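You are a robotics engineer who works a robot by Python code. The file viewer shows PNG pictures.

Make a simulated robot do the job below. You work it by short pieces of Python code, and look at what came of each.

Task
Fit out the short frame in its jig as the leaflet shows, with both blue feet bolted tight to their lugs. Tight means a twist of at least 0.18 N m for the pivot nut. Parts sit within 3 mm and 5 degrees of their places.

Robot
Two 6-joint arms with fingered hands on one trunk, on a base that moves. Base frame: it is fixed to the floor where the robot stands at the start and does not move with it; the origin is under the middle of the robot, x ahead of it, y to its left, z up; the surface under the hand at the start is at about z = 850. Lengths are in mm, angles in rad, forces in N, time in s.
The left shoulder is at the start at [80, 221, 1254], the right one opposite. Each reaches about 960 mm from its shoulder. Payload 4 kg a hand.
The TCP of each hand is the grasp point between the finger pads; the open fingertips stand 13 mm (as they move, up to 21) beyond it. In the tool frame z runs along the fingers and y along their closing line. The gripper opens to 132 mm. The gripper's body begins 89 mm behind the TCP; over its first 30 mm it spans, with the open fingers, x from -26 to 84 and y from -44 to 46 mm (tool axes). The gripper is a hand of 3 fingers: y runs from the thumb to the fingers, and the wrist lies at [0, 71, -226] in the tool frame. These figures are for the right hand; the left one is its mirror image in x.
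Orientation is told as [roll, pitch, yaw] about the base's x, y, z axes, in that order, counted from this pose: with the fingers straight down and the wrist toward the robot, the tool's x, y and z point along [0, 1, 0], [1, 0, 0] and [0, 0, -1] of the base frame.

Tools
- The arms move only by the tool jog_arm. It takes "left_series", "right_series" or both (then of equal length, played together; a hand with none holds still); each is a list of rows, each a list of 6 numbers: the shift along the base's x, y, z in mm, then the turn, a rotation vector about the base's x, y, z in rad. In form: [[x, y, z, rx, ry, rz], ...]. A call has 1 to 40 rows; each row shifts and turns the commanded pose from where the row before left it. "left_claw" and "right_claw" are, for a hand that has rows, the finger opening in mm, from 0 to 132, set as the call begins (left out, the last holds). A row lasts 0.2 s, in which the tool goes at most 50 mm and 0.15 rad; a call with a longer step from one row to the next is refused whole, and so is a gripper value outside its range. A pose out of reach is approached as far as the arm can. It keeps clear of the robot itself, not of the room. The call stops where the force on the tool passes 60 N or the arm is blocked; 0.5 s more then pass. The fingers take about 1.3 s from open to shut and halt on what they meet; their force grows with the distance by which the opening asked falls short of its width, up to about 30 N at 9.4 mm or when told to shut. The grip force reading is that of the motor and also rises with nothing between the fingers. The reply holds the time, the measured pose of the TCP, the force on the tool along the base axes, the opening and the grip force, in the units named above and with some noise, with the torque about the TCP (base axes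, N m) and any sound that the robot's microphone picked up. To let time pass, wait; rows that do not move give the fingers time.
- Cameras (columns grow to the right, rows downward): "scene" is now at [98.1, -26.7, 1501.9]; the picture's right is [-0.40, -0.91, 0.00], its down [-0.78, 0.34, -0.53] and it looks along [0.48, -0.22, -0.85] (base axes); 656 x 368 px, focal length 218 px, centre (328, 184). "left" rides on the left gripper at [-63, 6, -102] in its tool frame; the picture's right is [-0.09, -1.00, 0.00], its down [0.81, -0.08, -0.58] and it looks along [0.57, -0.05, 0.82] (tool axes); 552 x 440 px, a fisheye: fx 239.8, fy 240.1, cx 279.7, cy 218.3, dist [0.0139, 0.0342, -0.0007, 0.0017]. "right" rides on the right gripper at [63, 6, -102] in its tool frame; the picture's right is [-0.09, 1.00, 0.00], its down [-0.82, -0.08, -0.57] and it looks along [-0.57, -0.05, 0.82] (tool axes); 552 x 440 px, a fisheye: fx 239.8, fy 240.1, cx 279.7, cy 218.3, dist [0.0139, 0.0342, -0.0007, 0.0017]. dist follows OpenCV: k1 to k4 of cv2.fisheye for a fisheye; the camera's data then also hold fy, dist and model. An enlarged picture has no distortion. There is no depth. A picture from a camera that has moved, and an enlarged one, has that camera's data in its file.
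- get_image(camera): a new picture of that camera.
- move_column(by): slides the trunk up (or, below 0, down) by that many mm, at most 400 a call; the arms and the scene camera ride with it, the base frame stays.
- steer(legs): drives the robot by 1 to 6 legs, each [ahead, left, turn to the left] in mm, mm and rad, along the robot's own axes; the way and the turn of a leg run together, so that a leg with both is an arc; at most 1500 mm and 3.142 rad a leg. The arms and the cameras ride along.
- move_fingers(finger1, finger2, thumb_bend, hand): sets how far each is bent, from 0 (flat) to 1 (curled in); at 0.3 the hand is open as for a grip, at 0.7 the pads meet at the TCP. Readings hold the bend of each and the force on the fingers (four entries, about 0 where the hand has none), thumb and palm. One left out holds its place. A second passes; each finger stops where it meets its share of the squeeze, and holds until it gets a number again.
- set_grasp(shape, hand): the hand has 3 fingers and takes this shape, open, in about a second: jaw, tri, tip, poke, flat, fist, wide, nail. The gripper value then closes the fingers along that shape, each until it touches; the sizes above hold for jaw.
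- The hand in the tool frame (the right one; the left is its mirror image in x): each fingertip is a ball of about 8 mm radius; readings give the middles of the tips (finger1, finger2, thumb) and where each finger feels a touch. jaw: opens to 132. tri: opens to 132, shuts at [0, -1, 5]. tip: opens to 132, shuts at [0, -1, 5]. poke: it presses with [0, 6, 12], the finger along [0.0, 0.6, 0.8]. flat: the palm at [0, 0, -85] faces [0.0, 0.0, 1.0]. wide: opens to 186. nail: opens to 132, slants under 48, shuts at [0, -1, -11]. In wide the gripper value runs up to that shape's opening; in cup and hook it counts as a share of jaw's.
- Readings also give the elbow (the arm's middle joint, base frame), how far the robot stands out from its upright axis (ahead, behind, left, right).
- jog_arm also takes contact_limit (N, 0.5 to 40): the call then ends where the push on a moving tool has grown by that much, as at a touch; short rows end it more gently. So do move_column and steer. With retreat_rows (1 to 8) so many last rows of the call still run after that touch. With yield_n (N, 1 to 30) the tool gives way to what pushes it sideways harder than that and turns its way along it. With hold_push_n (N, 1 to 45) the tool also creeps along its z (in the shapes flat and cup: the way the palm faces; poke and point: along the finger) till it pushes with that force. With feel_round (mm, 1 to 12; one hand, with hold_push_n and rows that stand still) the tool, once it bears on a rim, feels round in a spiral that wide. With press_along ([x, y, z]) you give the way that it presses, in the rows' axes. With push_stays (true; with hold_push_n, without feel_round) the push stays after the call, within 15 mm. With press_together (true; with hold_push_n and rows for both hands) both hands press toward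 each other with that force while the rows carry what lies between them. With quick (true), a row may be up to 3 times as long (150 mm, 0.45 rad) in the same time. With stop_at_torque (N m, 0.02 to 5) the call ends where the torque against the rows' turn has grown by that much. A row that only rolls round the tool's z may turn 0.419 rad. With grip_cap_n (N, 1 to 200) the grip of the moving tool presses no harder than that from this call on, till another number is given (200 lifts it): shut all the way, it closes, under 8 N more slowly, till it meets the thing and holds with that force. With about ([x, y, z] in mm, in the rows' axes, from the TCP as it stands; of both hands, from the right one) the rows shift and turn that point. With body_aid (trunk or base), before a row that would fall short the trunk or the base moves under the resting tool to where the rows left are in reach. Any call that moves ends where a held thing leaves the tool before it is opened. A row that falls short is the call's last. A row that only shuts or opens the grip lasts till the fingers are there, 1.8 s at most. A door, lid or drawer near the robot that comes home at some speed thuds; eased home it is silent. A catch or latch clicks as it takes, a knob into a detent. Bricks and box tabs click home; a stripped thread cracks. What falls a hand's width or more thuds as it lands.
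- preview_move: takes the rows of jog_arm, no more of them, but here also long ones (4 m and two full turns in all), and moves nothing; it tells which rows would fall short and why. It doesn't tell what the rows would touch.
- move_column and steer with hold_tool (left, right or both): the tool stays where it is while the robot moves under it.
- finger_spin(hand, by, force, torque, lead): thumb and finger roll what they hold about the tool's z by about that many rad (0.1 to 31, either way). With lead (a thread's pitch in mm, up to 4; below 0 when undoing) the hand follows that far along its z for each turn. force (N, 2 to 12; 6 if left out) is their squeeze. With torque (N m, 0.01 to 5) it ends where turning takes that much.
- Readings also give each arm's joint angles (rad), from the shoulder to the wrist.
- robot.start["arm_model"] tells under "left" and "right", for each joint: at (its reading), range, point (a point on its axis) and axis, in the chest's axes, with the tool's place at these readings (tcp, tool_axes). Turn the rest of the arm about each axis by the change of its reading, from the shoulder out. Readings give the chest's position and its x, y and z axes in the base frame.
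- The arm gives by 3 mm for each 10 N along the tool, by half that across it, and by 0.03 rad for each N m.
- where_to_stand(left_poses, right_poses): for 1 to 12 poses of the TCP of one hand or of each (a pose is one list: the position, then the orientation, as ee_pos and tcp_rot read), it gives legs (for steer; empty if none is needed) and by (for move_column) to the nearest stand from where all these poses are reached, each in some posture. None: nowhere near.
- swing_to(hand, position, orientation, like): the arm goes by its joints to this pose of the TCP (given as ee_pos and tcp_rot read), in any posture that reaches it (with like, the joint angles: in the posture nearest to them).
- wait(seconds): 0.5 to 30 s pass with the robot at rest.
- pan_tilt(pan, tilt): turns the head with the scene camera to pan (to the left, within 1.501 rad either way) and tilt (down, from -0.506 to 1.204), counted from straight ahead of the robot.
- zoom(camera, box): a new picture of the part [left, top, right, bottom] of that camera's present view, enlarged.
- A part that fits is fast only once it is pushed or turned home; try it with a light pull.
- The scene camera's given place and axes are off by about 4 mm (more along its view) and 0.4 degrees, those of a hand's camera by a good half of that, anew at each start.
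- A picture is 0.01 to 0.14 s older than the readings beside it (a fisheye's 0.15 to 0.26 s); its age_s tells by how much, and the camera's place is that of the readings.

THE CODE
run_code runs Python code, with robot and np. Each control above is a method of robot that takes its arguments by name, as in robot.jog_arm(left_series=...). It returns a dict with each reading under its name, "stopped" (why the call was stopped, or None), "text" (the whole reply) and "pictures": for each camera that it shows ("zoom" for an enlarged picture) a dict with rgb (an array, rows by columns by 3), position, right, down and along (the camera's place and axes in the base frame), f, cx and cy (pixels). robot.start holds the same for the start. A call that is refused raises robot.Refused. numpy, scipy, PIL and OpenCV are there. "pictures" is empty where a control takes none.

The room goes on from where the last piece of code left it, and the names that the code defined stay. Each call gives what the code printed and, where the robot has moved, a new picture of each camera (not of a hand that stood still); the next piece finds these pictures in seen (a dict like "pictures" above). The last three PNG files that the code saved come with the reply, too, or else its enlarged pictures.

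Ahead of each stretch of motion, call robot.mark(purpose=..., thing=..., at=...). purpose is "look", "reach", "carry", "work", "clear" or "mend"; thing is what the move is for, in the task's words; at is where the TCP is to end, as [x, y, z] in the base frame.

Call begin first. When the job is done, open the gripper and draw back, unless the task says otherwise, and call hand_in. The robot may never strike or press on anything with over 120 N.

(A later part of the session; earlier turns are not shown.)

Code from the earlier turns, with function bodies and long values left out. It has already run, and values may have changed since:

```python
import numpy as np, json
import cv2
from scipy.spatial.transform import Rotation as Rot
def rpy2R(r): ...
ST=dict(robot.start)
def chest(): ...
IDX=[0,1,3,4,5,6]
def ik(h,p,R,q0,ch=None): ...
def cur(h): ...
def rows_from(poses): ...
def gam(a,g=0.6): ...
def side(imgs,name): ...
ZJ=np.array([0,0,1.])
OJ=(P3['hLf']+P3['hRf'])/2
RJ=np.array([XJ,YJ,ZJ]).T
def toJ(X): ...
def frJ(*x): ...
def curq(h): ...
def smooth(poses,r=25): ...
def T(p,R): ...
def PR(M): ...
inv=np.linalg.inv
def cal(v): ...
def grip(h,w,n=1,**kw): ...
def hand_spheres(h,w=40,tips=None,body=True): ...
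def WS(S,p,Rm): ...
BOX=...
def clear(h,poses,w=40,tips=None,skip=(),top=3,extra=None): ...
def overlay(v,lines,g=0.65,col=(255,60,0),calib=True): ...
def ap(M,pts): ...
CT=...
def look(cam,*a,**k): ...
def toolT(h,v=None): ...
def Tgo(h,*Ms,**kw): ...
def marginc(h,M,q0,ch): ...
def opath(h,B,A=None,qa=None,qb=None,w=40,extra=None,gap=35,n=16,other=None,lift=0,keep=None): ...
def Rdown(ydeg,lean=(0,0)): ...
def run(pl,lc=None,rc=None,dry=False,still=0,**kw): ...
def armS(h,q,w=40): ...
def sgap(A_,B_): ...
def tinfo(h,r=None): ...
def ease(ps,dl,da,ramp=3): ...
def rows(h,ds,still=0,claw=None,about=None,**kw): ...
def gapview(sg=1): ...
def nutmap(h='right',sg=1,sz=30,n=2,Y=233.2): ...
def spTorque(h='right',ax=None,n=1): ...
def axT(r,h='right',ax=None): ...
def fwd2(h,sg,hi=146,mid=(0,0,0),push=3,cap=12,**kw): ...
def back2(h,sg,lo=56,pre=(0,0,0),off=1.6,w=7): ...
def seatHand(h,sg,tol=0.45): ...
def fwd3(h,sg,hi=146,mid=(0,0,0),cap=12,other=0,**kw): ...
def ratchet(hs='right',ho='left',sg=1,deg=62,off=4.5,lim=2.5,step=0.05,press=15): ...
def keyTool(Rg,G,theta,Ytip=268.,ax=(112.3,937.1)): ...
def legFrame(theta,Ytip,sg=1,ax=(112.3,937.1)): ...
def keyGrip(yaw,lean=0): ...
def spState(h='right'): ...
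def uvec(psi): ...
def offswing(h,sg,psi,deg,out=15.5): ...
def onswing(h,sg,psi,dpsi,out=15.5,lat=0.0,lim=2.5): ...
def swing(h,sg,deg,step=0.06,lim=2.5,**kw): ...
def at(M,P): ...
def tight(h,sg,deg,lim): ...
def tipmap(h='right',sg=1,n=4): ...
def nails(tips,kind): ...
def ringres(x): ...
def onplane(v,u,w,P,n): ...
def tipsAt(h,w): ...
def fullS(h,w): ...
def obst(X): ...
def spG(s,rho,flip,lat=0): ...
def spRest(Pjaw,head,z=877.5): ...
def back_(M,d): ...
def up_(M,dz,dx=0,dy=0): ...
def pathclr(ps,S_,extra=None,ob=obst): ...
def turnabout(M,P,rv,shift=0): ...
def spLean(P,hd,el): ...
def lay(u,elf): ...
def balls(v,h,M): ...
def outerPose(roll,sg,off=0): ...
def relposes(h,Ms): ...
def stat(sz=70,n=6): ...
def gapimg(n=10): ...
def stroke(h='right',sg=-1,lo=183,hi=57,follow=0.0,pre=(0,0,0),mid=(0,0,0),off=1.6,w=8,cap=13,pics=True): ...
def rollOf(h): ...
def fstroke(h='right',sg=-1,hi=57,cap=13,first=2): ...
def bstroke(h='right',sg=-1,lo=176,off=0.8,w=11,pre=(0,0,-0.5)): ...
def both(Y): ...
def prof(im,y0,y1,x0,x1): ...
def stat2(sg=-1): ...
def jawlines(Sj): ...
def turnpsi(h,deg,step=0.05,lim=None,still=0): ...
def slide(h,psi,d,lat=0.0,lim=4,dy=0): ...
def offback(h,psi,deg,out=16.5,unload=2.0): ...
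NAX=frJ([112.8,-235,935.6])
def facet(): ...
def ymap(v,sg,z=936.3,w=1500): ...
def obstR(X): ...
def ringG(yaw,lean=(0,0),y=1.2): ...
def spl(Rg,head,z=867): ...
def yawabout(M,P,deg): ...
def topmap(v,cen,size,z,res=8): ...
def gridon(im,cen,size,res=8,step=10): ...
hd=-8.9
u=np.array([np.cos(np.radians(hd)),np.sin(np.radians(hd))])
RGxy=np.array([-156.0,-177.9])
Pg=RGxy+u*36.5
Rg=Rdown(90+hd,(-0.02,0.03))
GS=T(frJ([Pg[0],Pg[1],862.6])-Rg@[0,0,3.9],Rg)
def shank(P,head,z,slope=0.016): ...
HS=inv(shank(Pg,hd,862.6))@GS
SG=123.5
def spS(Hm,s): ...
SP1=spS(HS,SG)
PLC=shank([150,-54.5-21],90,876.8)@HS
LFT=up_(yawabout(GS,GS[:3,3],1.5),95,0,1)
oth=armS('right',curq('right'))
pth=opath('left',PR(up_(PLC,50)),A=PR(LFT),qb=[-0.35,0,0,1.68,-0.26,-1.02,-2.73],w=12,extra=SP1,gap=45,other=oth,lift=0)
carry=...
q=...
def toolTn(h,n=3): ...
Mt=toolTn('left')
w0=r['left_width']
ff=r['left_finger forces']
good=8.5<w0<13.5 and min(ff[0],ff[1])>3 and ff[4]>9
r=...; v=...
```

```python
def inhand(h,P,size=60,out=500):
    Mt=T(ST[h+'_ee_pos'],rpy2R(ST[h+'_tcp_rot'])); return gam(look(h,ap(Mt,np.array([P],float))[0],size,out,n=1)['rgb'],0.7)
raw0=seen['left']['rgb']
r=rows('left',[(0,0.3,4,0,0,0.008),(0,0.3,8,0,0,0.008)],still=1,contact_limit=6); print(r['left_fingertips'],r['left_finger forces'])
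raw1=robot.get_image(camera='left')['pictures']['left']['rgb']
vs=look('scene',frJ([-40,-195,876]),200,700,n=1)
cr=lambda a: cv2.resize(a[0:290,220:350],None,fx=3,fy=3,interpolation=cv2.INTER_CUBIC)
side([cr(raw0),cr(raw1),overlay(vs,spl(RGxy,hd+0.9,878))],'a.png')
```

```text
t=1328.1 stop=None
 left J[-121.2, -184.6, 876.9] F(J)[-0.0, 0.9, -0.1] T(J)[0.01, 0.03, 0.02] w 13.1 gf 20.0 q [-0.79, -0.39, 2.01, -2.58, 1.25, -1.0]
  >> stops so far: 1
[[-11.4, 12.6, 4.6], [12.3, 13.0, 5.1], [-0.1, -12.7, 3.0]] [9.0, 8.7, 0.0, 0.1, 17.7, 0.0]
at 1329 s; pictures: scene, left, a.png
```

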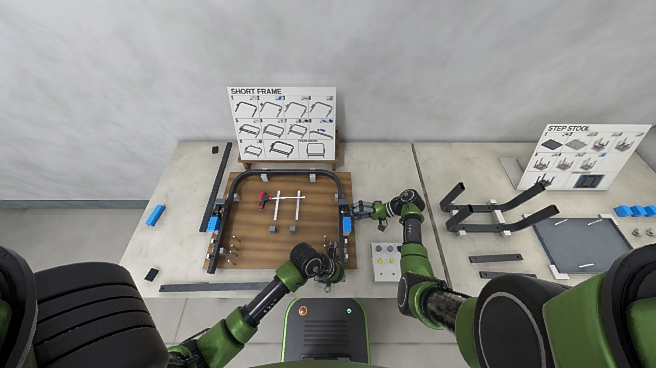

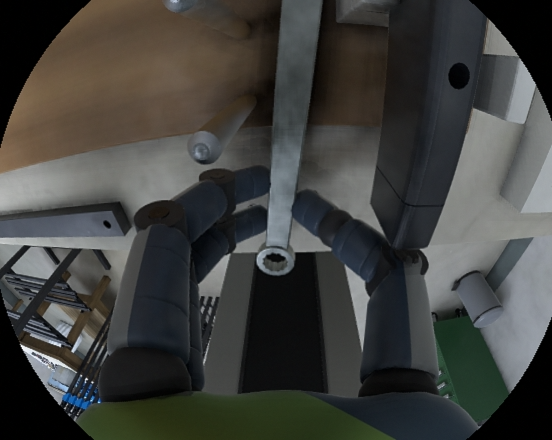

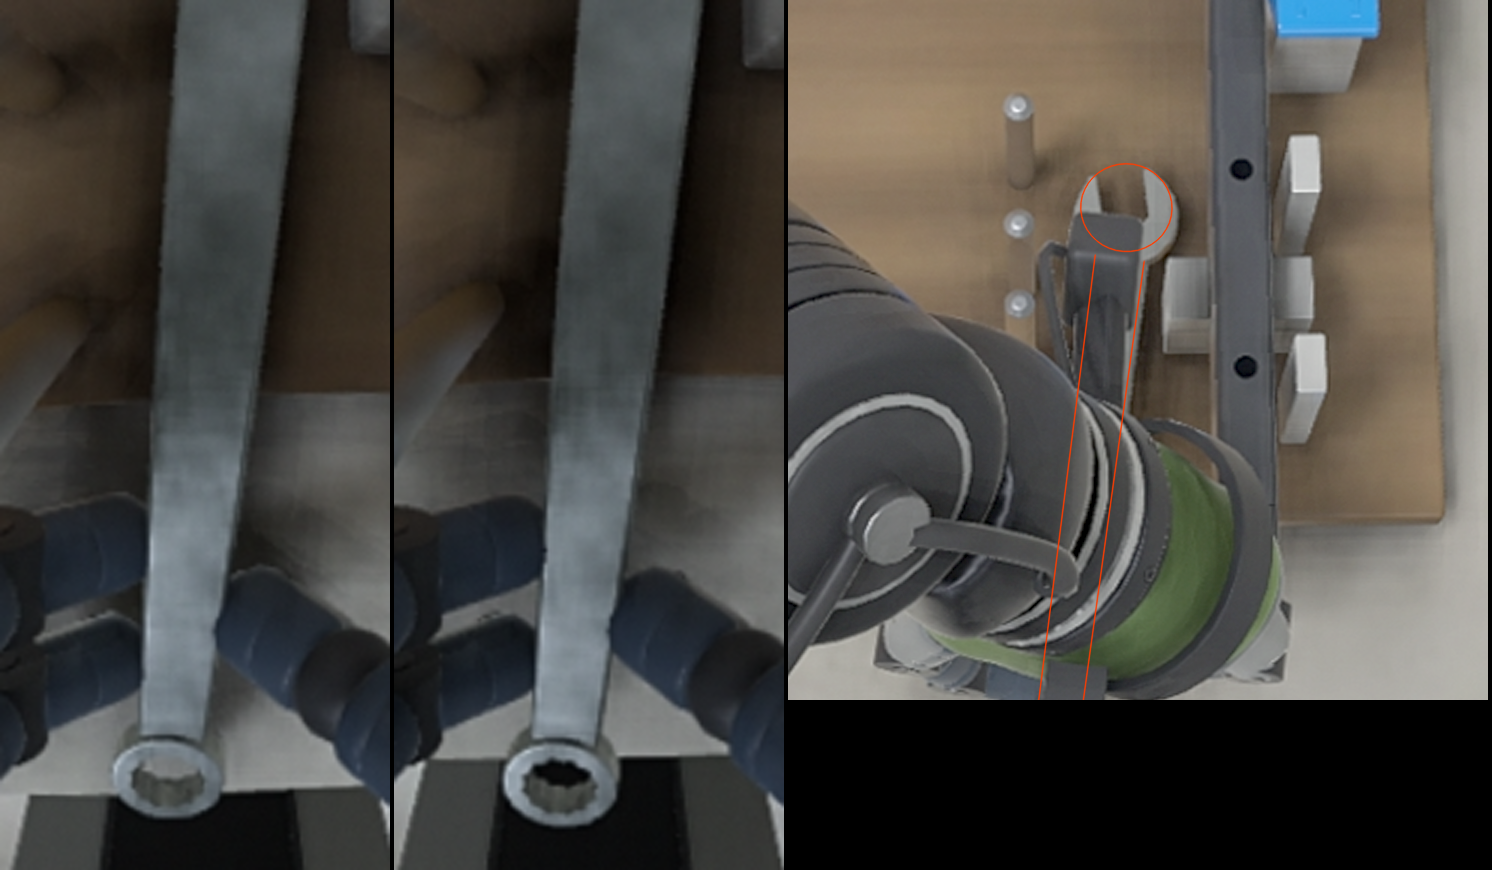

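```python
raw2=robot.get_image(camera='left')['pictures']['left']['rgb']
r=rows('left',[(0,0.2,5),(0,0.2,5)],still=2,contact_limit=6); print(r['left_fingertips'],r['left_finger forces'])
raw3=robot.get_image(camera='left')['pictures']['left']['rgb']
side([cr(raw0),cr(raw1),cr(raw2),cr(raw3)],'a.png')
```

```text
t=1332.5 stop=None
 left J[-122.1, -182.7, 887.5] F(J)[0.9, -0.2, -0.4] T(J)[0.03, 0.03, -0.03] w 13.1 gf 20.2 q [-0.79, -0.39, 2.05, -2.58, 1.28, -0.98]
  >> stops so far: 1
[[-11.4, 12.6, 4.6], [12.5, 12.5, 3.8], [-0.1, -12.7, 3.0]] [8.9, 8.8, 0.0, 0.0, 17.7, 0.0]
at 1333 s; pictures: scene, left, a.png
```

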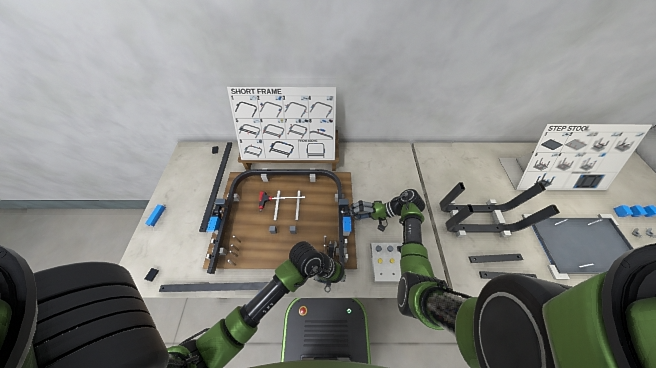

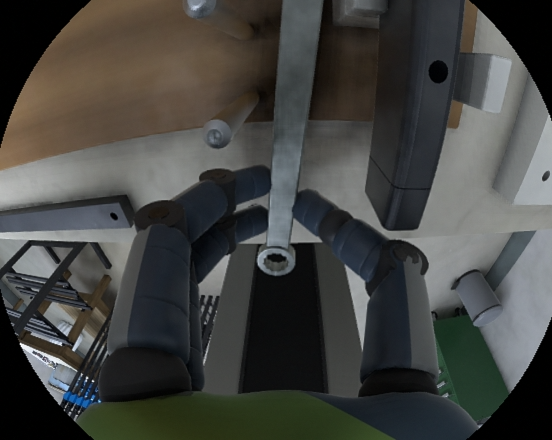

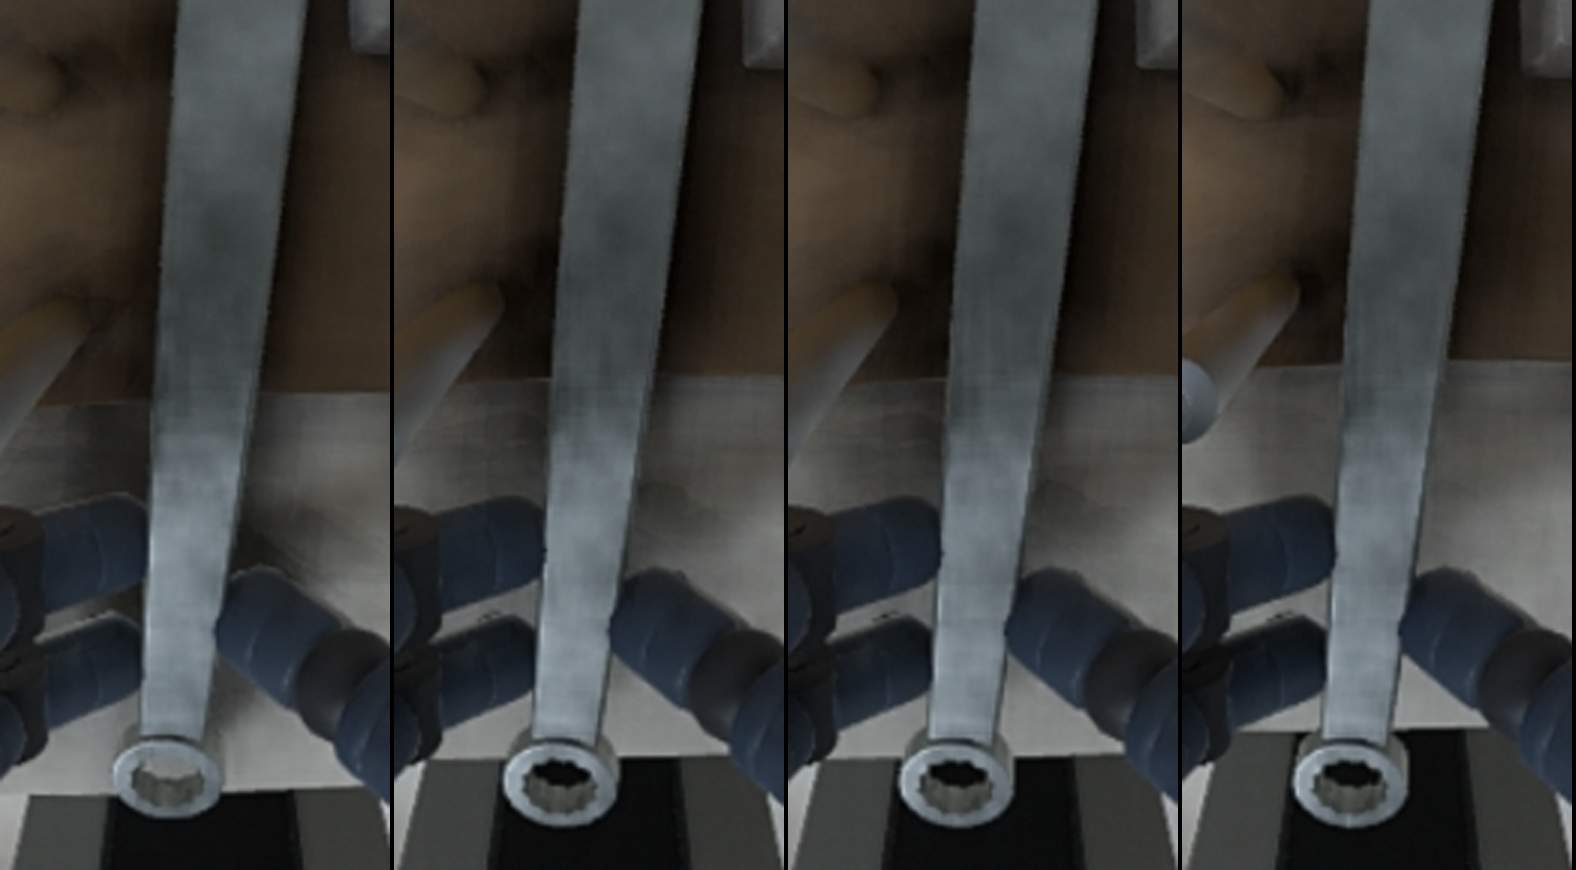

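```python
robot.mark(purpose='mend',thing='spanner',at=PLC[:3,3].round().tolist())
carry=ease([cur('left'),PR(up_(yawabout(GS,GS[:3,3],1.5),50,0,1))]+[(p+ZJ*8*np.sin(np.pi*min(1,(i+6)/66))**0.5,R_) for i,(p,R_) in enumerate(pth)]+[PR(up_(PLC,22))],36,0.125)
r=run({'left':carry},still=1); print(r['left_fingertips'],r['left_finger forces'])
raw4=robot.get_image(camera='left')['pictures']['left']['rgb']
v=look('left',frJ([150,-40,880]),170,900,n=1); Mt=toolT('left'); print('tool-plan',(RJ.T@(Mt[:3,3]-up_(PLC,22)[:3,3])).round(1))
side([cr(raw3),cr(raw4),gridon(topmap(v,(150,-30),150,875,6),(150,-30),150,6)],'a.png')
```

```text
left: 29 rows, ik err 0.0000, margins [1.09 0.07 0.28 0.26 0.54 0.2 ], end q [-0.32 -0.    0.    1.74 -0.2  -1.1  -2.78], elbow zmin 1108
["left hand would fall short: row 18, 19, 20, 21, 22, 23, 24 (row 18: the arm can't take that pose from this posture; short by 15.0 mm and 0.105 rad; another posture of the arm reaches the last pose; with body_aid the robot looks for a place from which the rows are in reach)"]
Traceback (most recent call last):
  File "code381", line 3, in <module>
    r=run({'left':carry},still=1); print(r['left_fingertips'],r['left_finger forces'])
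  File "code69", line 10, in run
    if bad: raise RuntimeError('move not run')
            ^^^^^^^^^^^^^^^^^^^^^^^^^^^^^^^^^^
RuntimeError: move not run
at 1335 s; pictures: scene
```

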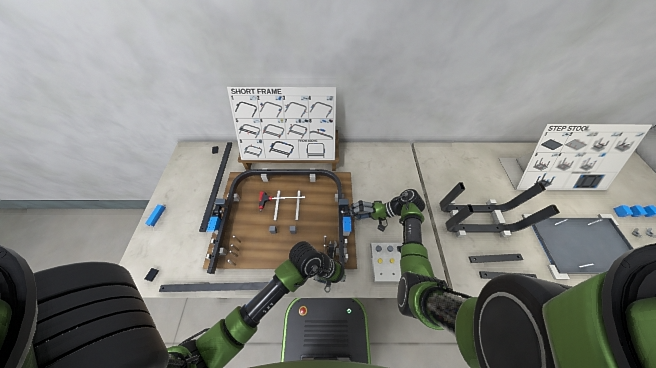

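```python
def prev(h,ps):
    tx=robot.preview_move(**{h+'_series':rows_from(ps)[:40]})['text'].split('\n'); return [l[:260] for l in tx if 'short' in l]
cands=[]
for dl,da in ((36,0.125),(34,0.11),(40,0.135),(30,0.1)):
    c=ease([cur('left'),PR(up_(yawabout(GS,GS[:3,3],1.5),50,0,1))]+pth+[PR(up_(PLC,22))],dl,da); b=prev('left',c); print(dl,da,len(c),b)
    if not b and len(c)<=40: cands.append(c); break
if cands:
    r=run({'left':cands[0]},still=1); print(r['left_fingertips'],r['left_finger forces'])
    raw4=robot.get_image(camera='left')['pictures']['left']['rgb']
    v=look('left',frJ([150,-40,880]),170,900,n=1); Mt=toolT('left'); print('tool-plan',(RJ.T@(Mt[:3,3]-up_(PLC,22)[:3,3])).round(1))
    side([cr(raw3),cr(raw4),gridon(topmap(v,(150,-30),150,875,6),(150,-30),150,6)],'a.png')
```

```text
36 0.125 30 []
 left: 29 rows, ik err 0.0000, margins [1.09 0.07 0.29 0.26 0.56 0.2 ], end q [-0.32 -0.    0.    1.74 -0.2  -1.1  -2.78], elbow zmin 1108
t=1343.0 stop=stopped in row 25 (left hand): the held thing left the tool; the commanded pose is now the measured one
 left J[161.2, -117.0, 970.4] F(J)[-1.2, 0.2, 0.2] T(J)[-0.0, 0.03, -0.01] w 3.6 gf 20.2 q [-0.49, -0.18, 1.97, -0.56, -0.74, -2.46]
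  >> heard: thud | stops so far: 1 | stopped in row 25 (left hand): the held thing left the tool; the commanded pose is now the measured one
  left J [ 161.2 -117.   970.4]  miss(J) [ 11.1 -41.6  67.7] rot miss [-123. -462.  -30.]
Traceback (most recent call last):
  File "code382", line 8, in <module>
    r=run({'left':cands[0]},still=1); print(r['left_fingertips'],r['left_finger forces'])
  File "code69", line 21, in run
    if 'out of reach' in r['text'] or (r['stopped'] and 'contact_limit' not in kw): raise RuntimeError('move ended short')
                                                                                    ^^^^^^^^^^^^^^^^^^^^^^^^^^^^^^^^^^^^^^
RuntimeError: move ended short
at 1343 s; pictures: scene, left
```

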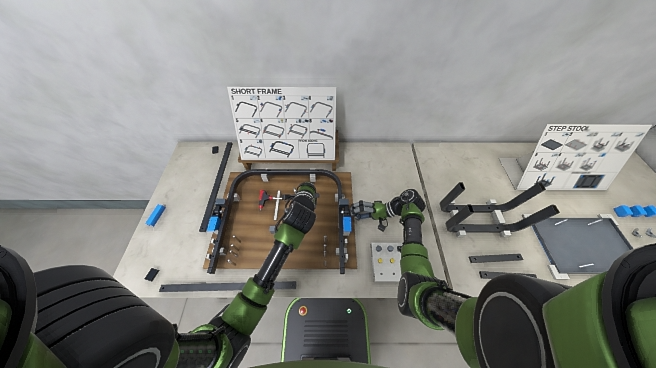

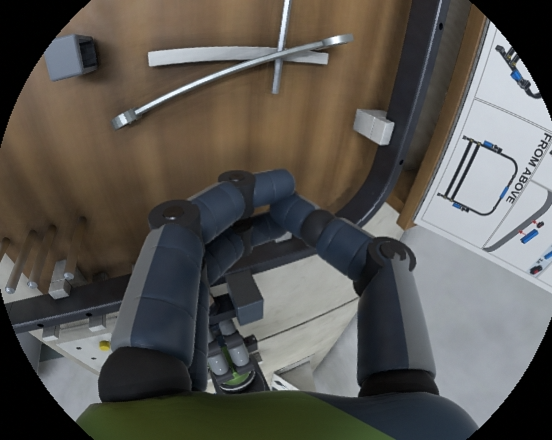

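```python
v=look('left',frJ([170,-62,872]),230,1000,n=2); vs=look('scene',frJ([160,10,872]),320,900,n=2)
side([gam(v['rgb'],0.7),gam(vs['rgb'],0.8)],'a.png')
side([gridon(topmap(v,(170,-60),200,875,5),(170,-60),200,5,20),gridon(topmap(vs,(170,20),240,878,4),(170,20),240,4,20)],'b.png')
```

```text
at 1349 s; pictures: a.png, b.png
```

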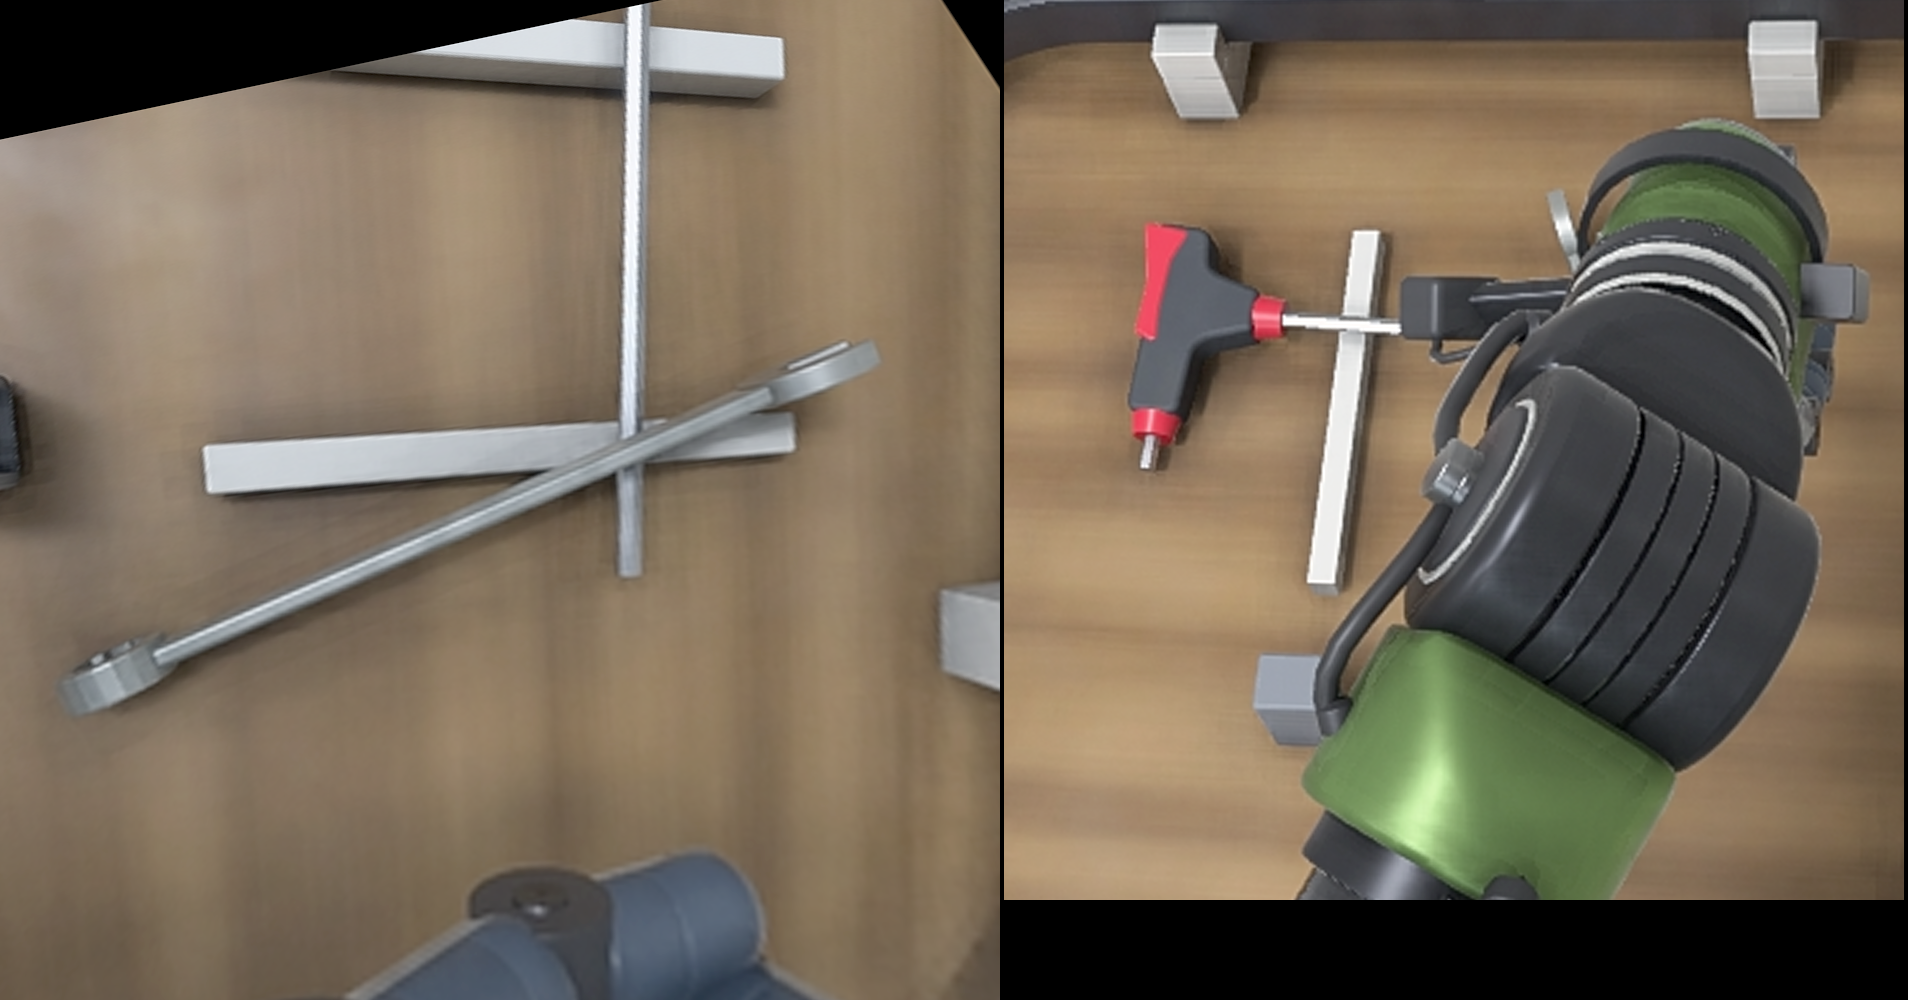

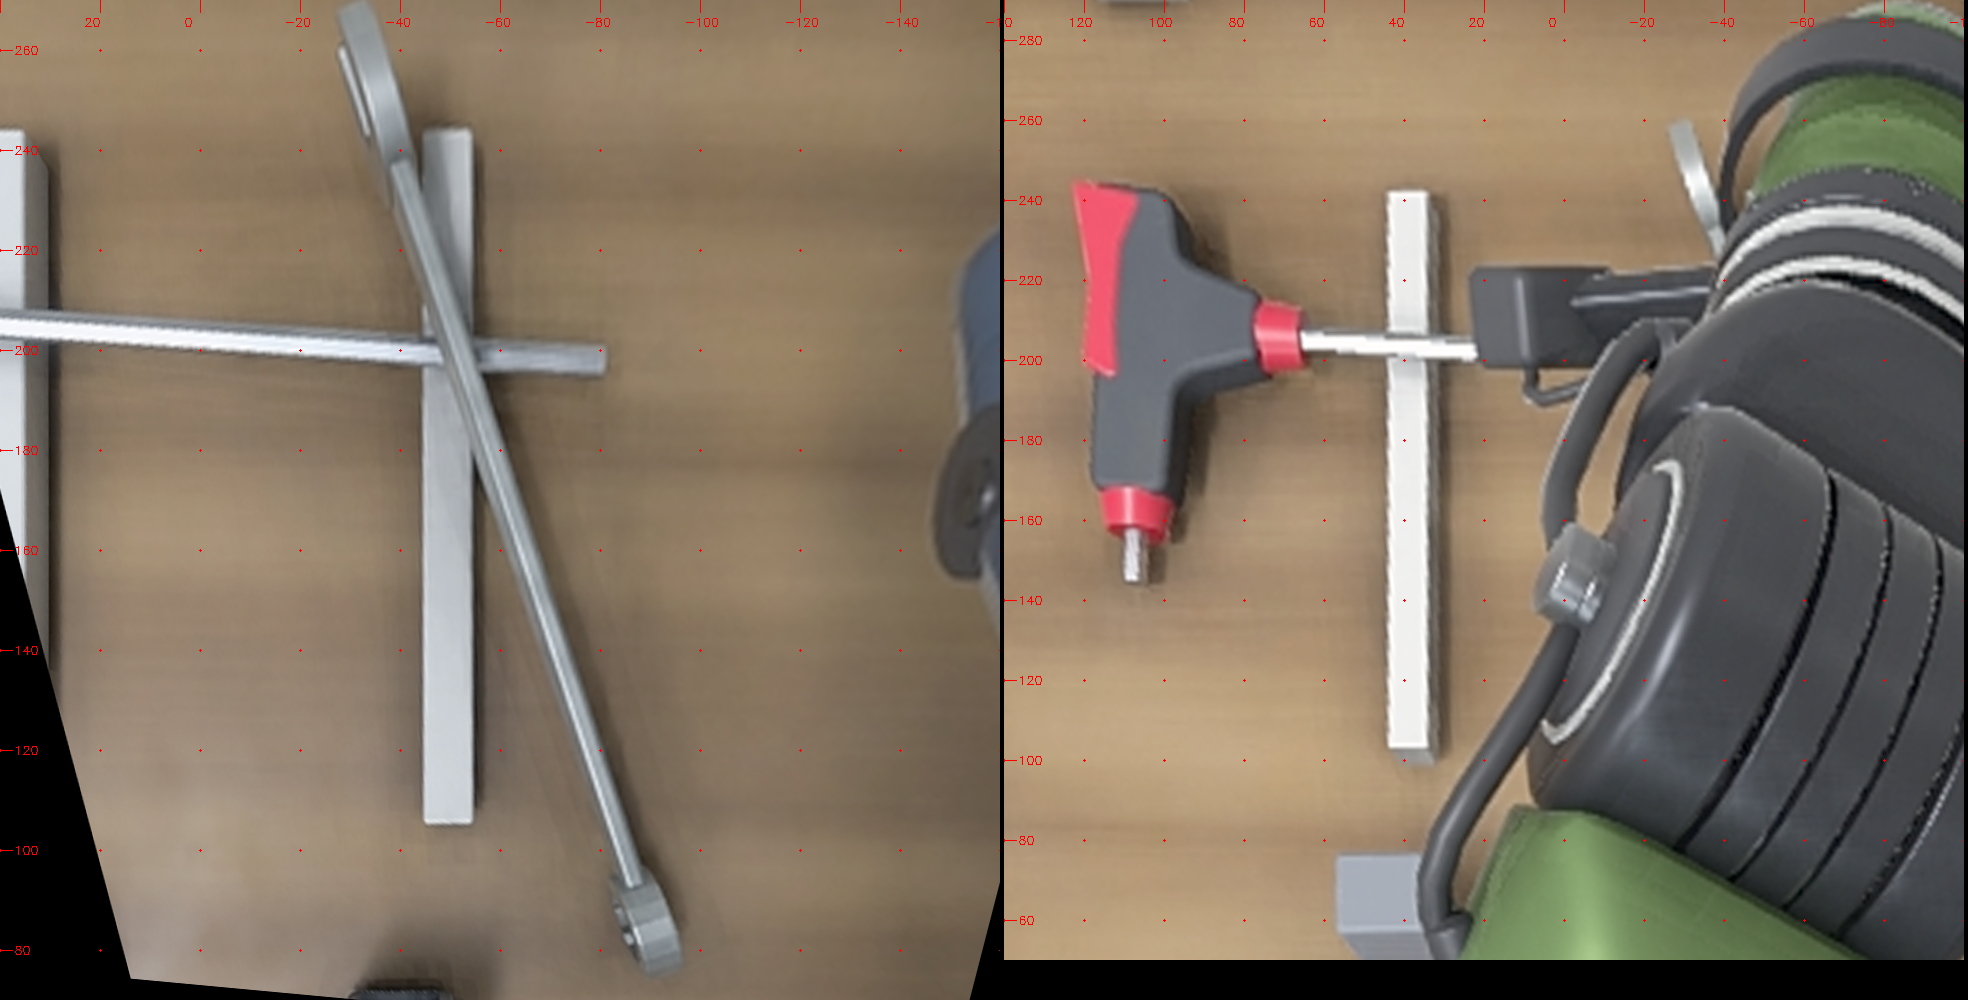

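```python
v1=look('left',frJ([238,-36,893]),55,800,n=3); v2=look('left',frJ([86,-88,872]),45,800,n=3); v3=look('scene',frJ([238,-36,893]),70,800,n=3)
print('cam',toJ(cal(v1)['position']).round(1),toJ(cal(v3)['position']).round(1))
side([gam(v1['rgb'],0.7),gam(v3['rgb'],0.8)],'a.png'); side([gam(v2['rgb'],0.7)],'b.png')
print(CT['left'].round(2)); print(ST['right_ee_pos'],toJ(ST['right_ee_pos']),RJ.T@ST['right_contact_force'])
```

```text
cam [ 114.9  -45.4 1053.2] [-244.5 -177.  1722.9]
[[  -0.09    0.81    0.57  -62.9 ]
 [  -1.     -0.08   -0.05    6.1 ]
 [   0.     -0.57    0.82 -101.5 ]
 [   0.      0.      0.      1.  ]]
[521.5, -516.9, 938.6] [ 114.18 -261.78  938.6 ] [ 1.29 -4.76  0.6 ]
at 1356 s; pictures: a.png, b.png
```

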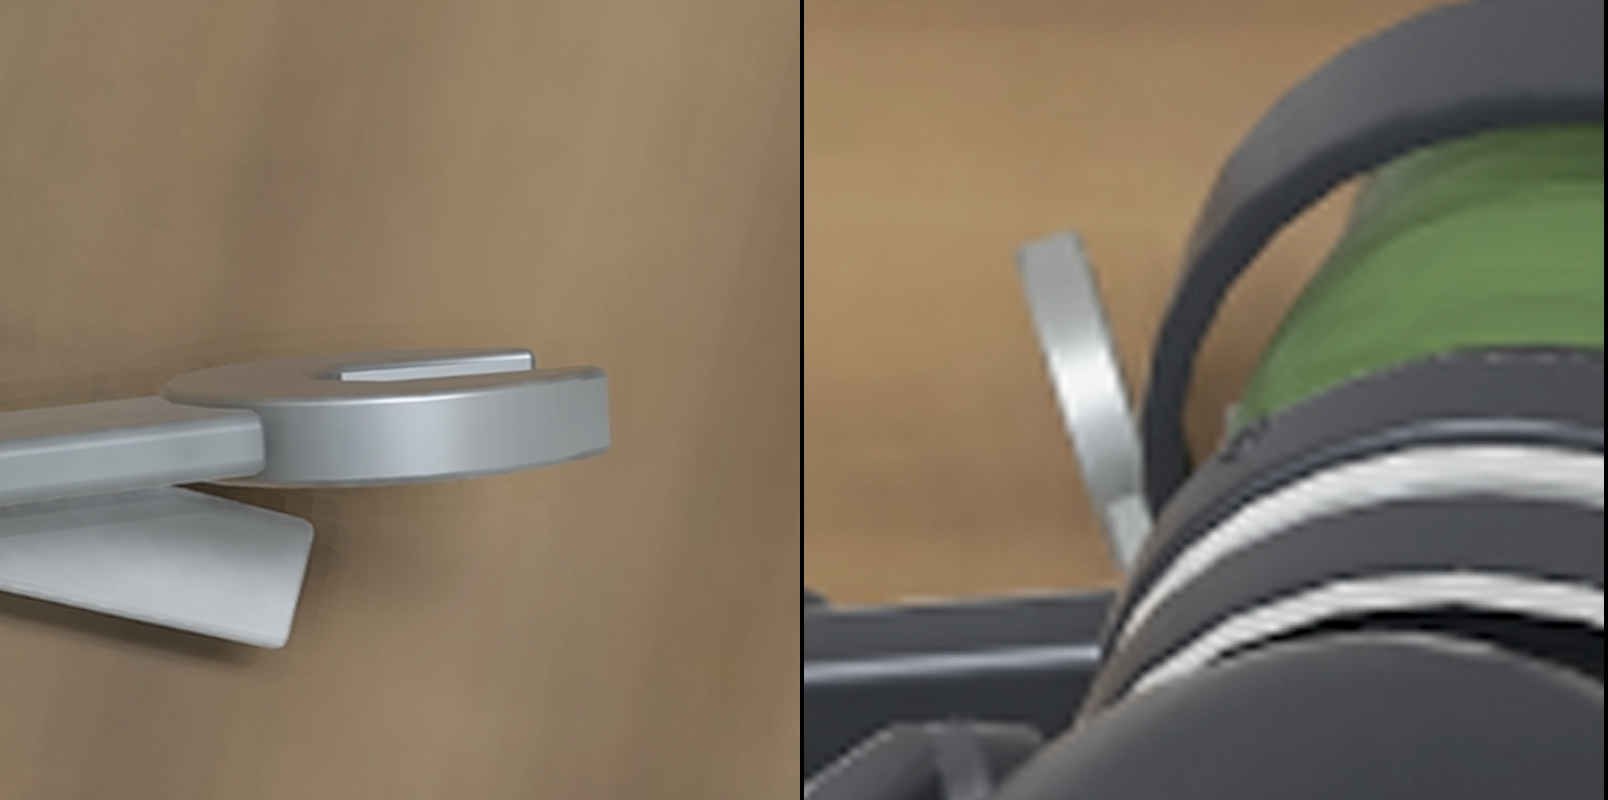

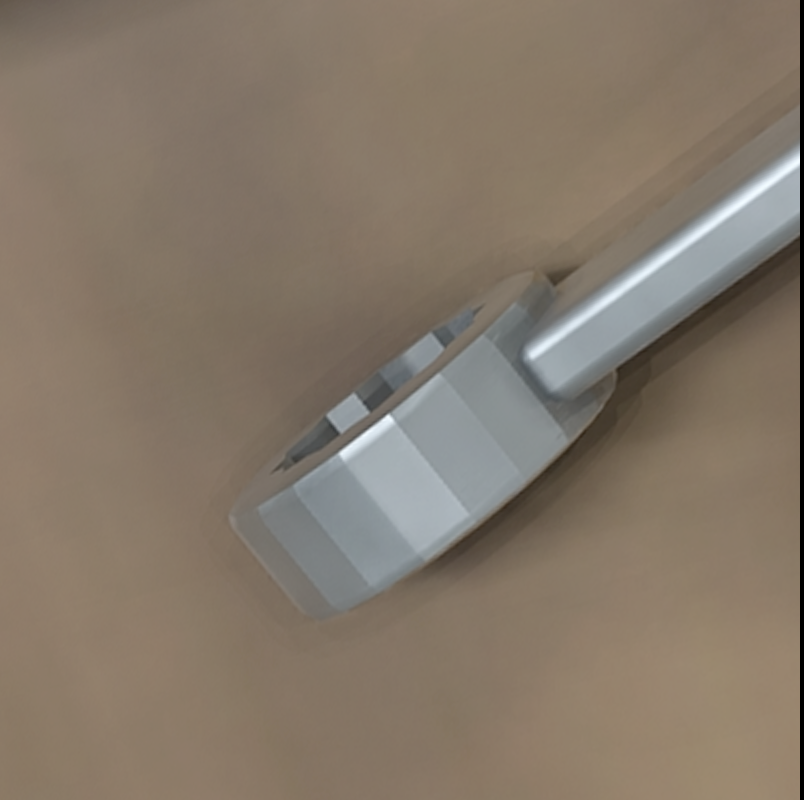

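```python
ch=chest(); rng=np.random.default_rng(1)
def allsol(h,M,ch,n=24):
    out=[]
    for a in(-2,-0.7,0.7,2):
        for b in(-1.2,1.2):
            for c in(-2,0,2):
                m,q=marginc(h,M,[-0.3 if h=='left' else 0.3,0.1,0,1.6,a,b,c],ch)
                if m>-0.3 and not any(np.abs(np.array(q)-k[1]).max()<0.15 for k in out): out.append((m,q))
    return sorted(out,reverse=True)
def flatR(head,slope,delta,camjaw,roll=0):
    """flat pinch on a spanner that stands on edge: delta>0 = fingers point toward the jaw; roll about the shank"""
    a=np.radians(head); sl=np.radians(slope+delta); j=np.array([np.cos(a)*np.cos(sl),np.sin(a)*np.cos(sl),np.sin(sl)]); z=np.array([np.cos(a)*np.sin(sl),np.sin(a)*np.sin(sl),-np.cos(sl)])
    x=-j if camjaw else j; R_=np.array([x,np.cross(z,x),z]).T
    j0=np.array([np.cos(a)*np.cos(np.radians(slope)),np.sin(a)*np.cos(np.radians(slope)),np.sin(np.radians(slope))])
    return RJ@Rot.from_rotvec(j0*np.radians(roll)).as_matrix()@R_
for cj in(False,True):
    for d in(-8,0,10,18):
        print('pick camjaw',cj,'delta',d,allsol('left',T(frJ([160,-63,888]),flatR(19,8,d,cj)),ch))
for roll in(-45,-30,0,30,45):
    R_=flatR(-90,0,0,False,roll); print('home ring-side cam, z',(RJ.T@R_[:,2]).round(2),allsol('left',T(frJ([135,-10,888]),R_),ch))
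    R_=flatR(-90,0,0,True,roll); print('home jaw-side cam, z',(RJ.T@R_[:,2]).round(2),allsol('left',T(frJ([135,-10,888]),R_),ch))
for ps_ in(80,100,120,140,155):
    u_=uvec(ps_); x=-u_; z=np.array([0,-1.,0]); R_=RJ@np.array([x,np.cross(z,x),z]).T
    print('edge ratchet ring-side cam',ps_,allsol('left',T(NAX+RJ@(u_*76+[0,3,0]),R_),ch))
vr=look('right',frJ([112.8,-266,936]),60,700,n=1); side([gam(vr['rgb'],0.6)],'a.png')
```

```text
pick camjaw False delta -8 [(-0.26, [-0.37, 0.3, 0.0, 1.3, 2.57, 2.01, 2.12]), (-0.26, [-0.37, 0.3, 0.0, 1.3, -0.57, -2.01, -1.02])]
pick camjaw False delta 0 [(0.02, [-0.41, 0.24, 0.0, 1.39, 2.51, 1.98, 2.21]), (0.02, [-0.41, 0.24, 0.0, 1.39, -0.63, -1.98, -0.93])]
pick camjaw False delta 10 [(0.09, [-0.47, 0.16, 0.0, 1.46, 2.43, 1.92, 2.34]), (0.09, [-0.47, 0.16, 0.0, 1.46, -0.71, -1.92, -0.8])]
pick camjaw False delta 18 [(0.14, [-0.52, 0.11, 0.0, 1.5, 2.36, 1.86, 2.46]), (0.14, [-0.52, 0.11, 0.0, 1.5, -0.78, -1.86, -0.68])]
pick camjaw True delta -8 [(0.55, [-0.11, 0.09, 0.0, 1.59, 0.64, -1.38, 1.98]), (0.36, [-0.11, 0.09, 0.0, 1.59, -2.51, 1.38, -1.16])]
pick camjaw True delta 0 [(0.47, [-0.14, 0.01, 0.0, 1.67, 0.58, -1.27, 1.94]), (0.3, [-0.14, 0.01, 0.0, 1.67, -2.56, 1.27, -1.2])]
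pick camjaw True delta 10 [(0.39, [-0.19, -0.07, 0.0, 1.74, 0.52, -1.1, 1.88]), (0.24, [-0.19, -0.08, 0.0, 1.74, -2.63, 1.1, -1.26])]
pick camjaw True delta 18 [(0.32, [-0.24, -0.14, 0.0, 1.77, 0.46, -0.94, 1.83]), (0.18, [-0.24, -0.14, 0.0, 1.77, -2.68, 0.94, -1.31])]
home ring-side cam, z [-0.71 -0.   -0.71] [(-0.27, [-0.12, 0.41, 0.0, 1.1, 0.0, -1.6, -3.0])]
home jaw-side cam, z [-0.71 -0.   -0.71] []
home ring-side cam, z [-0.5  -0.   -0.87] [(-0.12, [-0.13, 0.23, 0.0, 1.42, -0.03, -1.48, -3.0])]
home jaw-side cam, z [-0.5  -0.   -0.87] []
home ring-side cam, z [ 0.  0. -1.] [(0.06, [-0.17, -0.1, 0.0, 1.79, -0.13, -1.01, -2.94])]
home jaw-side cam, z [ 0.  0. -1.] []
home ring-side cam, z [ 0.5   0.   -0.87] [(0.11, [-0.24, -0.35, 0.0, 1.82, 2.41, 0.35, 0.79]), (0.11, [-0.24, -0.35, 0.0, 1.82, -0.73, -0.35, -2.35])]
home jaw-side cam, z [ 0.5   0.   -0.87] [(0.12, [-0.16, -0.05, 0.0, 1.76, 0.03, -1.88, 0.17])]
home ring-side cam, z [ 0.71  0.   -0.71] [(0.06, [-0.29, -0.4, 0.0, 1.7, 1.03, 0.33, 2.16]), (0.06, [-0.29, -0.4, 0.0, 1.7, -2.11, -0.33, -0.98])]
home jaw-side cam, z [ 0.71  0.   -0.71] [(0.26, [-0.19, -0.2, 0.0, 1.84, -0.01, -1.56, 0.19])]
edge ratchet ring-side cam 80 []
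edge ratchet ring-side cam 100 []
edge ratchet ring-side cam 120 [(0.02, [-0.13, 0.12, 0.0, 1.33, 1.15, -1.99, -0.71]), (0.02, [-0.13, 0.12, 0.0, 1.33, -1.99, 1.99, 2.43])]
edge ratchet ring-side cam 140 [(0.19, [-0.15, 0.02, 0.0, 1.45, 1.01, -1.82, -1.0]), (0.19, [-0.15, 0.02, 0.0, 1.45, -2.13, 1.82, 2.14])]
edge ratchet ring-side cam 155 [(0.36, [-0.16, -0.05, 0.0, 1.51, 0.93, -1.65, -1.22]), (0.36, [-0.16, -0.05, 0.0, 1.51, -2.21, 1.65, 1.92])]
at 1358 s; pictures: a.png
```

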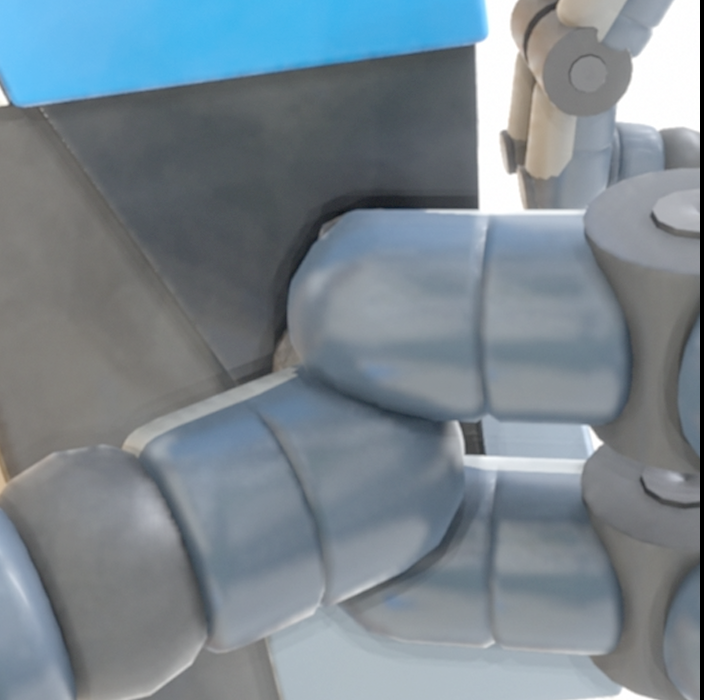

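```python
def ratA(ps_,s,delta,out=0,Y=-236.4):
    u_=uvec(ps_); z=uvec(ps_-90-delta); y=np.array([0,1.,0]); R_=RJ@np.array([np.cross(y,z),y,z]).T
    return T(frJ([112.8,Y,935.7])+RJ@(u_*s+uvec(ps_-15)*out)-R_@[0,-0.5,4],R_)
Sh=hand_spheres('left',4).copy(); Sh[-3,3]=37; Sh[-2,3]=42
for s,d in((122,20),(135,22)):
    for ps_ in(62,80,100,120,130,135,140,145):
        M=ratA(ps_,s,d); W=WS(Sh,*PR(M)); X=(W[:,:3]-OJ)@RJ; best=[]
        for n,(lo,hi) in BOX.items():
            dd=np.linalg.norm(np.maximum(0,np.maximum(np.array(lo)-X,X-np.array(hi))),axis=1)-W[:,3]; best.append((round(dd.min()),n,int(dd.argmin())))
        print(s,d,ps_,toJ(M[:3,3]).round(),sorted(best)[:2],allsol('left',M,ch))
```

```text
122 20 62 [ 167. -236. 1046.] [(69, 'blockR', 14), (85, 'lugR', 14)] [(0.45, [-0.63, -0.01, 0.0, 2.0, 0.25, -1.06, 1.91]), (-0.15, [-0.62, -0.01, 0.0, 2.0, -2.86, 1.06, -1.25])]
122 20 80 [ 131. -236. 1058.] [(79, 'blockR', 14), (90, 'earR', 14)] [(0.26, [-0.79, -0.2, 0.0, 2.06, -0.03, -0.68, 1.96])]
122 20 100 [  88. -236. 1057.] [(86, 'footR', 14), (89, 'blockR', 14)] [(0.13, [-0.99, -0.33, 0.0, 1.95, 2.14, 0.33, -0.45]), (0.13, [-0.99, -0.33, 0.0, 1.95, -1.0, -0.33, 2.7])]
122 20 120 [  48. -236. 1041.] [(52, 'tubeR', 50), (58, 'stopsR', 50)] [(0.13, [-1.13, -0.33, 0.0, 1.67, 0.87, 0.56, 0.61]), (0.13, [-1.13, -0.33, 0.0, 1.67, -2.27, -0.56, -2.53])]
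122 20 130 [  31. -236. 1028.] [(14, 'tubeR', 50), (32, 'stopsR', 45)] [(0.18, [-1.16, -0.28, 0.0, 1.47, 0.61, 0.77, 0.76]), (0.18, [-1.16, -0.28, 0.0, 1.47, -2.53, -0.77, -2.38])]
122 20 135 [  23. -236. 1020.] [(-5, 'tubeR', 50), (16, 'table', 52)] [(0.21, [-1.16, -0.25, 0.0, 1.35, 0.51, 0.89, 0.8]), (0.21, [-1.16, -0.25, 0.0, 1.35, -2.63, -0.89, -2.34])]
122 20 140 [  16. -236. 1012.] [(-22, 'tubeR', 50), (-10, 'table', 52)] [(0.26, [-1.15, -0.2, 0.0, 1.22, 0.42, 1.01, 0.83]), (0.14, [-1.15, -0.2, 0.0, 1.22, -2.72, -1.01, -2.31])]
122 20 145 [  10. -236. 1003.] [(-35, 'table', 52), (-25, 'tubeR', 50)] [(0.32, [-1.13, -0.14, 0.0, 1.08, 0.33, 1.14, 0.85]), (0.05, [-1.13, -0.14, 0.0, 1.08, -2.81, -1.14, -2.29])]
135 22 62 [ 174. -236. 1058.] [(81, 'blockR', 14), (98, 'lugR', 14)] [(0.49, [-0.61, 0.03, 0.0, 2.0, 0.27, -1.13, 1.92]), (-0.03, [-0.61, 0.03, 0.0, 2.0, -2.86, 1.13, -1.22])]
135 22 80 [ 133. -236. 1071.] [(92, 'blockR', 14), (103, 'earR', 14)] [(0.28, [-0.78, -0.18, 0.0, 2.1, 0.01, -0.77, 1.95])]
135 22 100 [  85. -236. 1069.] [(98, 'footR', 14), (101, 'earR', 14)] [(0.12, [-0.99, -0.34, 0.0, 2.01, 2.33, 0.38, -0.61]), (0.12, [-0.99, -0.34, 0.0, 2.01, -0.81, -0.38, 2.53])]
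135 22 120 [  41. -236. 1052.] [(70, 'tubeR', 50), (76, 'stopsR', 50)] [(0.1, [-1.16, -0.36, 0.0, 1.75, 1.02, 0.54, 0.48]), (0.1, [-1.16, -0.36, 0.0, 1.75, -2.12, -0.54, -2.66])]
135 22 130 [  22. -236. 1038.] [(31, 'tubeR', 50), (48, 'stopsR', 44)] [(0.14, [-1.2, -0.32, 0.0, 1.55, 0.72, 0.74, 0.67]), (0.14, [-1.2, -0.32, 0.0, 1.55, -2.42, -0.74, -2.47])]
135 22 135 [  14. -236. 1030.] [(13, 'tubeR', 50), (33, 'stopsR', 44)] [(0.18, [-1.21, -0.28, 0.0, 1.44, 0.61, 0.85, 0.73]), (0.18, [-1.21, -0.28, 0.0, 1.44, -2.53, -0.85, -2.42])]
135 22 140 [   6. -236. 1021.] [(-3, 'tubeR', 50), (8, 'table', 52)] [(0.22, [-1.2, -0.24, 0.0, 1.31, 0.51, 0.97, 0.77]), (0.22, [-1.2, -0.24, 0.0, 1.31, -2.63, -0.97, -2.37])]
135 22 145 [  -1. -236. 1011.] [(-18, 'table', 52), (-12, 'tubeR', 50)] [(0.27, [-1.19, -0.19, 0.0, 1.17, 0.42, 1.09, 0.8]), (0.14, [-1.19, -0.19, 0.0, 1.17, -2.72, -1.09, -2.34])]
at 1358 s; pictures: none, as the robot has not moved
```

```python
print([l for l in ST['text'].split('\n') if 'trunk' in l or 'chest' in l])
MR=T(*cur('right')); qr=curq('right')
def chz(dz,dx=0,dy=0): return (ch[0]+RJ@[dx,dy,dz],ch[1])
for dz in(0,80,140,200,260):
    c_=chz(dz); print('dz',dz,'right',marginc('right',MR,qr,c_))
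    for name,q0 in(('flip',[-1.16,-0.28,0,1.47,0.61,0.77,0.76]),('unflip',[-1.16,-0.28,0,1.47,-2.5,-0.77,-2.4])):
        o=[];q=q0
        for ps_ in(138,130,120,110,100,90,80,72,64):
            m,q=marginc('left',ratA(ps_,132,21),q,c_); o.append((ps_,m,q[4:]))
        if name=='flip': print('  ',name,o)
    print('   pick',allsol('left',T(frJ([122,-76,881]),flatR(19,8,21,False)),c_))
```

```text
['trunk travel left (down, up): [-737.0, 103.0]', 'chest position: [71.9, -360.5, 1484.2]', 'chest axes: [[0.9898, -0.1426, -0.0015], [0.1426, 0.9898, 0.0007], [0.0013, -0.0009, 1.0]]']
dz 0 right (0.35, [0.23, 0.12, 0.0, 1.25, -2.32, 1.66, 1.3])
   flip [(138, 0.21, [0.51, 0.94, 0.77]), (130, 0.15, [0.68, 0.75, 0.7]), (120, 0.11, [0.97, 0.55, 0.52]), (110, 0.1, [1.47, 0.38, 0.13]), (100, 0.12, [2.26, 0.36, -0.55]), (90, 0.02, [2.84, 0.52, -1.02]), (80, -1.02, [2.86, 0.71, -0.96]), (72, -1.92, [2.86, 0.83, -0.9]), (64, -2.83, [2.86, 0.94, -0.85])]
   pick [(0.11, [-0.62, 0.03, 0.0, 1.56, 2.35, 1.9, 2.57]), (0.11, [-0.62, 0.03, 0.0, 1.56, -0.79, -1.9, -0.57])]
dz 80 right (0.54, [0.23, 0.25, 0.0, 0.81, -2.32, 1.45, 1.08])
   flip [(138, 0.4, [0.44, 1.21, 0.93]), (130, 0.29, [0.55, 0.97, 0.9]), (120, 0.2, [0.72, 0.7, 0.82]), (110, 0.16, [0.99, 0.46, 0.65]), (100, 0.15, [1.61, 0.28, 0.13]), (90, 0.19, [2.62, 0.3, -0.79]), (80, -0.71, [2.86, 0.48, -0.93]), (72, -1.62, [2.86, 0.6, -0.87]), (64, -2.54, [2.86, 0.7, -0.81])]
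   pick [(0.29, [-0.62, 0.08, 0.0, 1.26, -0.75, -1.72, -0.4]), (0.26, [-0.62, 0.08, 0.0, 1.26, 2.39, 1.72, 2.75])]
dz 140 right (-0.55, [0.23, 0.49, 0.0, 0.21, -2.26, 1.17, 0.81])
   flip [(138, -0.68, [0.42, 1.49, 1.1]), (130, 0.42, [0.48, 1.2, 1.05]), (120, 0.31, [0.6, 0.86, 1.0]), (110, 0.24, [0.75, 0.58, 0.93]), (100, 0.21, [1.05, 0.32, 0.71]), (90, 0.22, [2.12, 0.17, -0.27]), (80, -0.46, [2.86, 0.31, -0.92]), (72, -1.37, [2.86, 0.43, -0.85]), (64, -2.29, [2.86, 0.53, -0.79])]
   pick [(0.45, [-0.62, 0.17, 0.0, 0.95, -0.74, -1.56, -0.25]), (0.11, [-0.62, 0.17, 0.0, 0.95, 2.4, 1.56, 2.89])]
dz 200 right (-2.21, [0.21, 0.44, 0.0, 0.21, -2.27, 1.02, 0.82])
   flip [(138, -2.54, [0.44, 1.38, 1.15]), (130, -1.22, [0.46, 1.36, 1.2]), (120, 0.3, [0.49, 1.13, 1.19]), (110, 0.36, [0.58, 0.75, 1.14]), (100, 0.29, [0.69, 0.45, 1.1]), (90, 0.28, [1.04, 0.17, 0.82]), (80, 0.31, [-0.05, -0.15, 2.0]), (72, 0.36, [0.32, -0.33, 1.69]), (64, 0.43, [0.44, -0.51, 1.64])]
   pick [(-0.02, [-0.62, 0.47, 0.0, 0.21, -0.79, -1.24, 0.06]), (-0.15, [-0.62, 0.55, 0.0, 0.03, 2.32, 1.16, -3.0])]
dz 260 right (-3.96, [0.19, 0.4, 0.0, 0.21, -2.28, 0.86, 0.84])
   flip [(138, -4.4, [0.44, 1.27, 1.21]), (130, -3.07, [0.45, 1.25, 1.27]), (120, -1.51, [0.45, 1.2, 1.33]), (110, -0.06, [0.42, 1.13, 1.4]), (100, 0.44, [0.48, 0.65, 1.35]), (90, 0.39, [0.48, 0.33, 1.4]), (80, 0.39, [0.16, 0.05, 1.78]), (72, 0.43, [0.71, -0.16, 1.3]), (64, 0.49, [0.67, -0.34, 1.39])]
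   pick []
at 1358 s; pictures: none, as the robot has not moved
```

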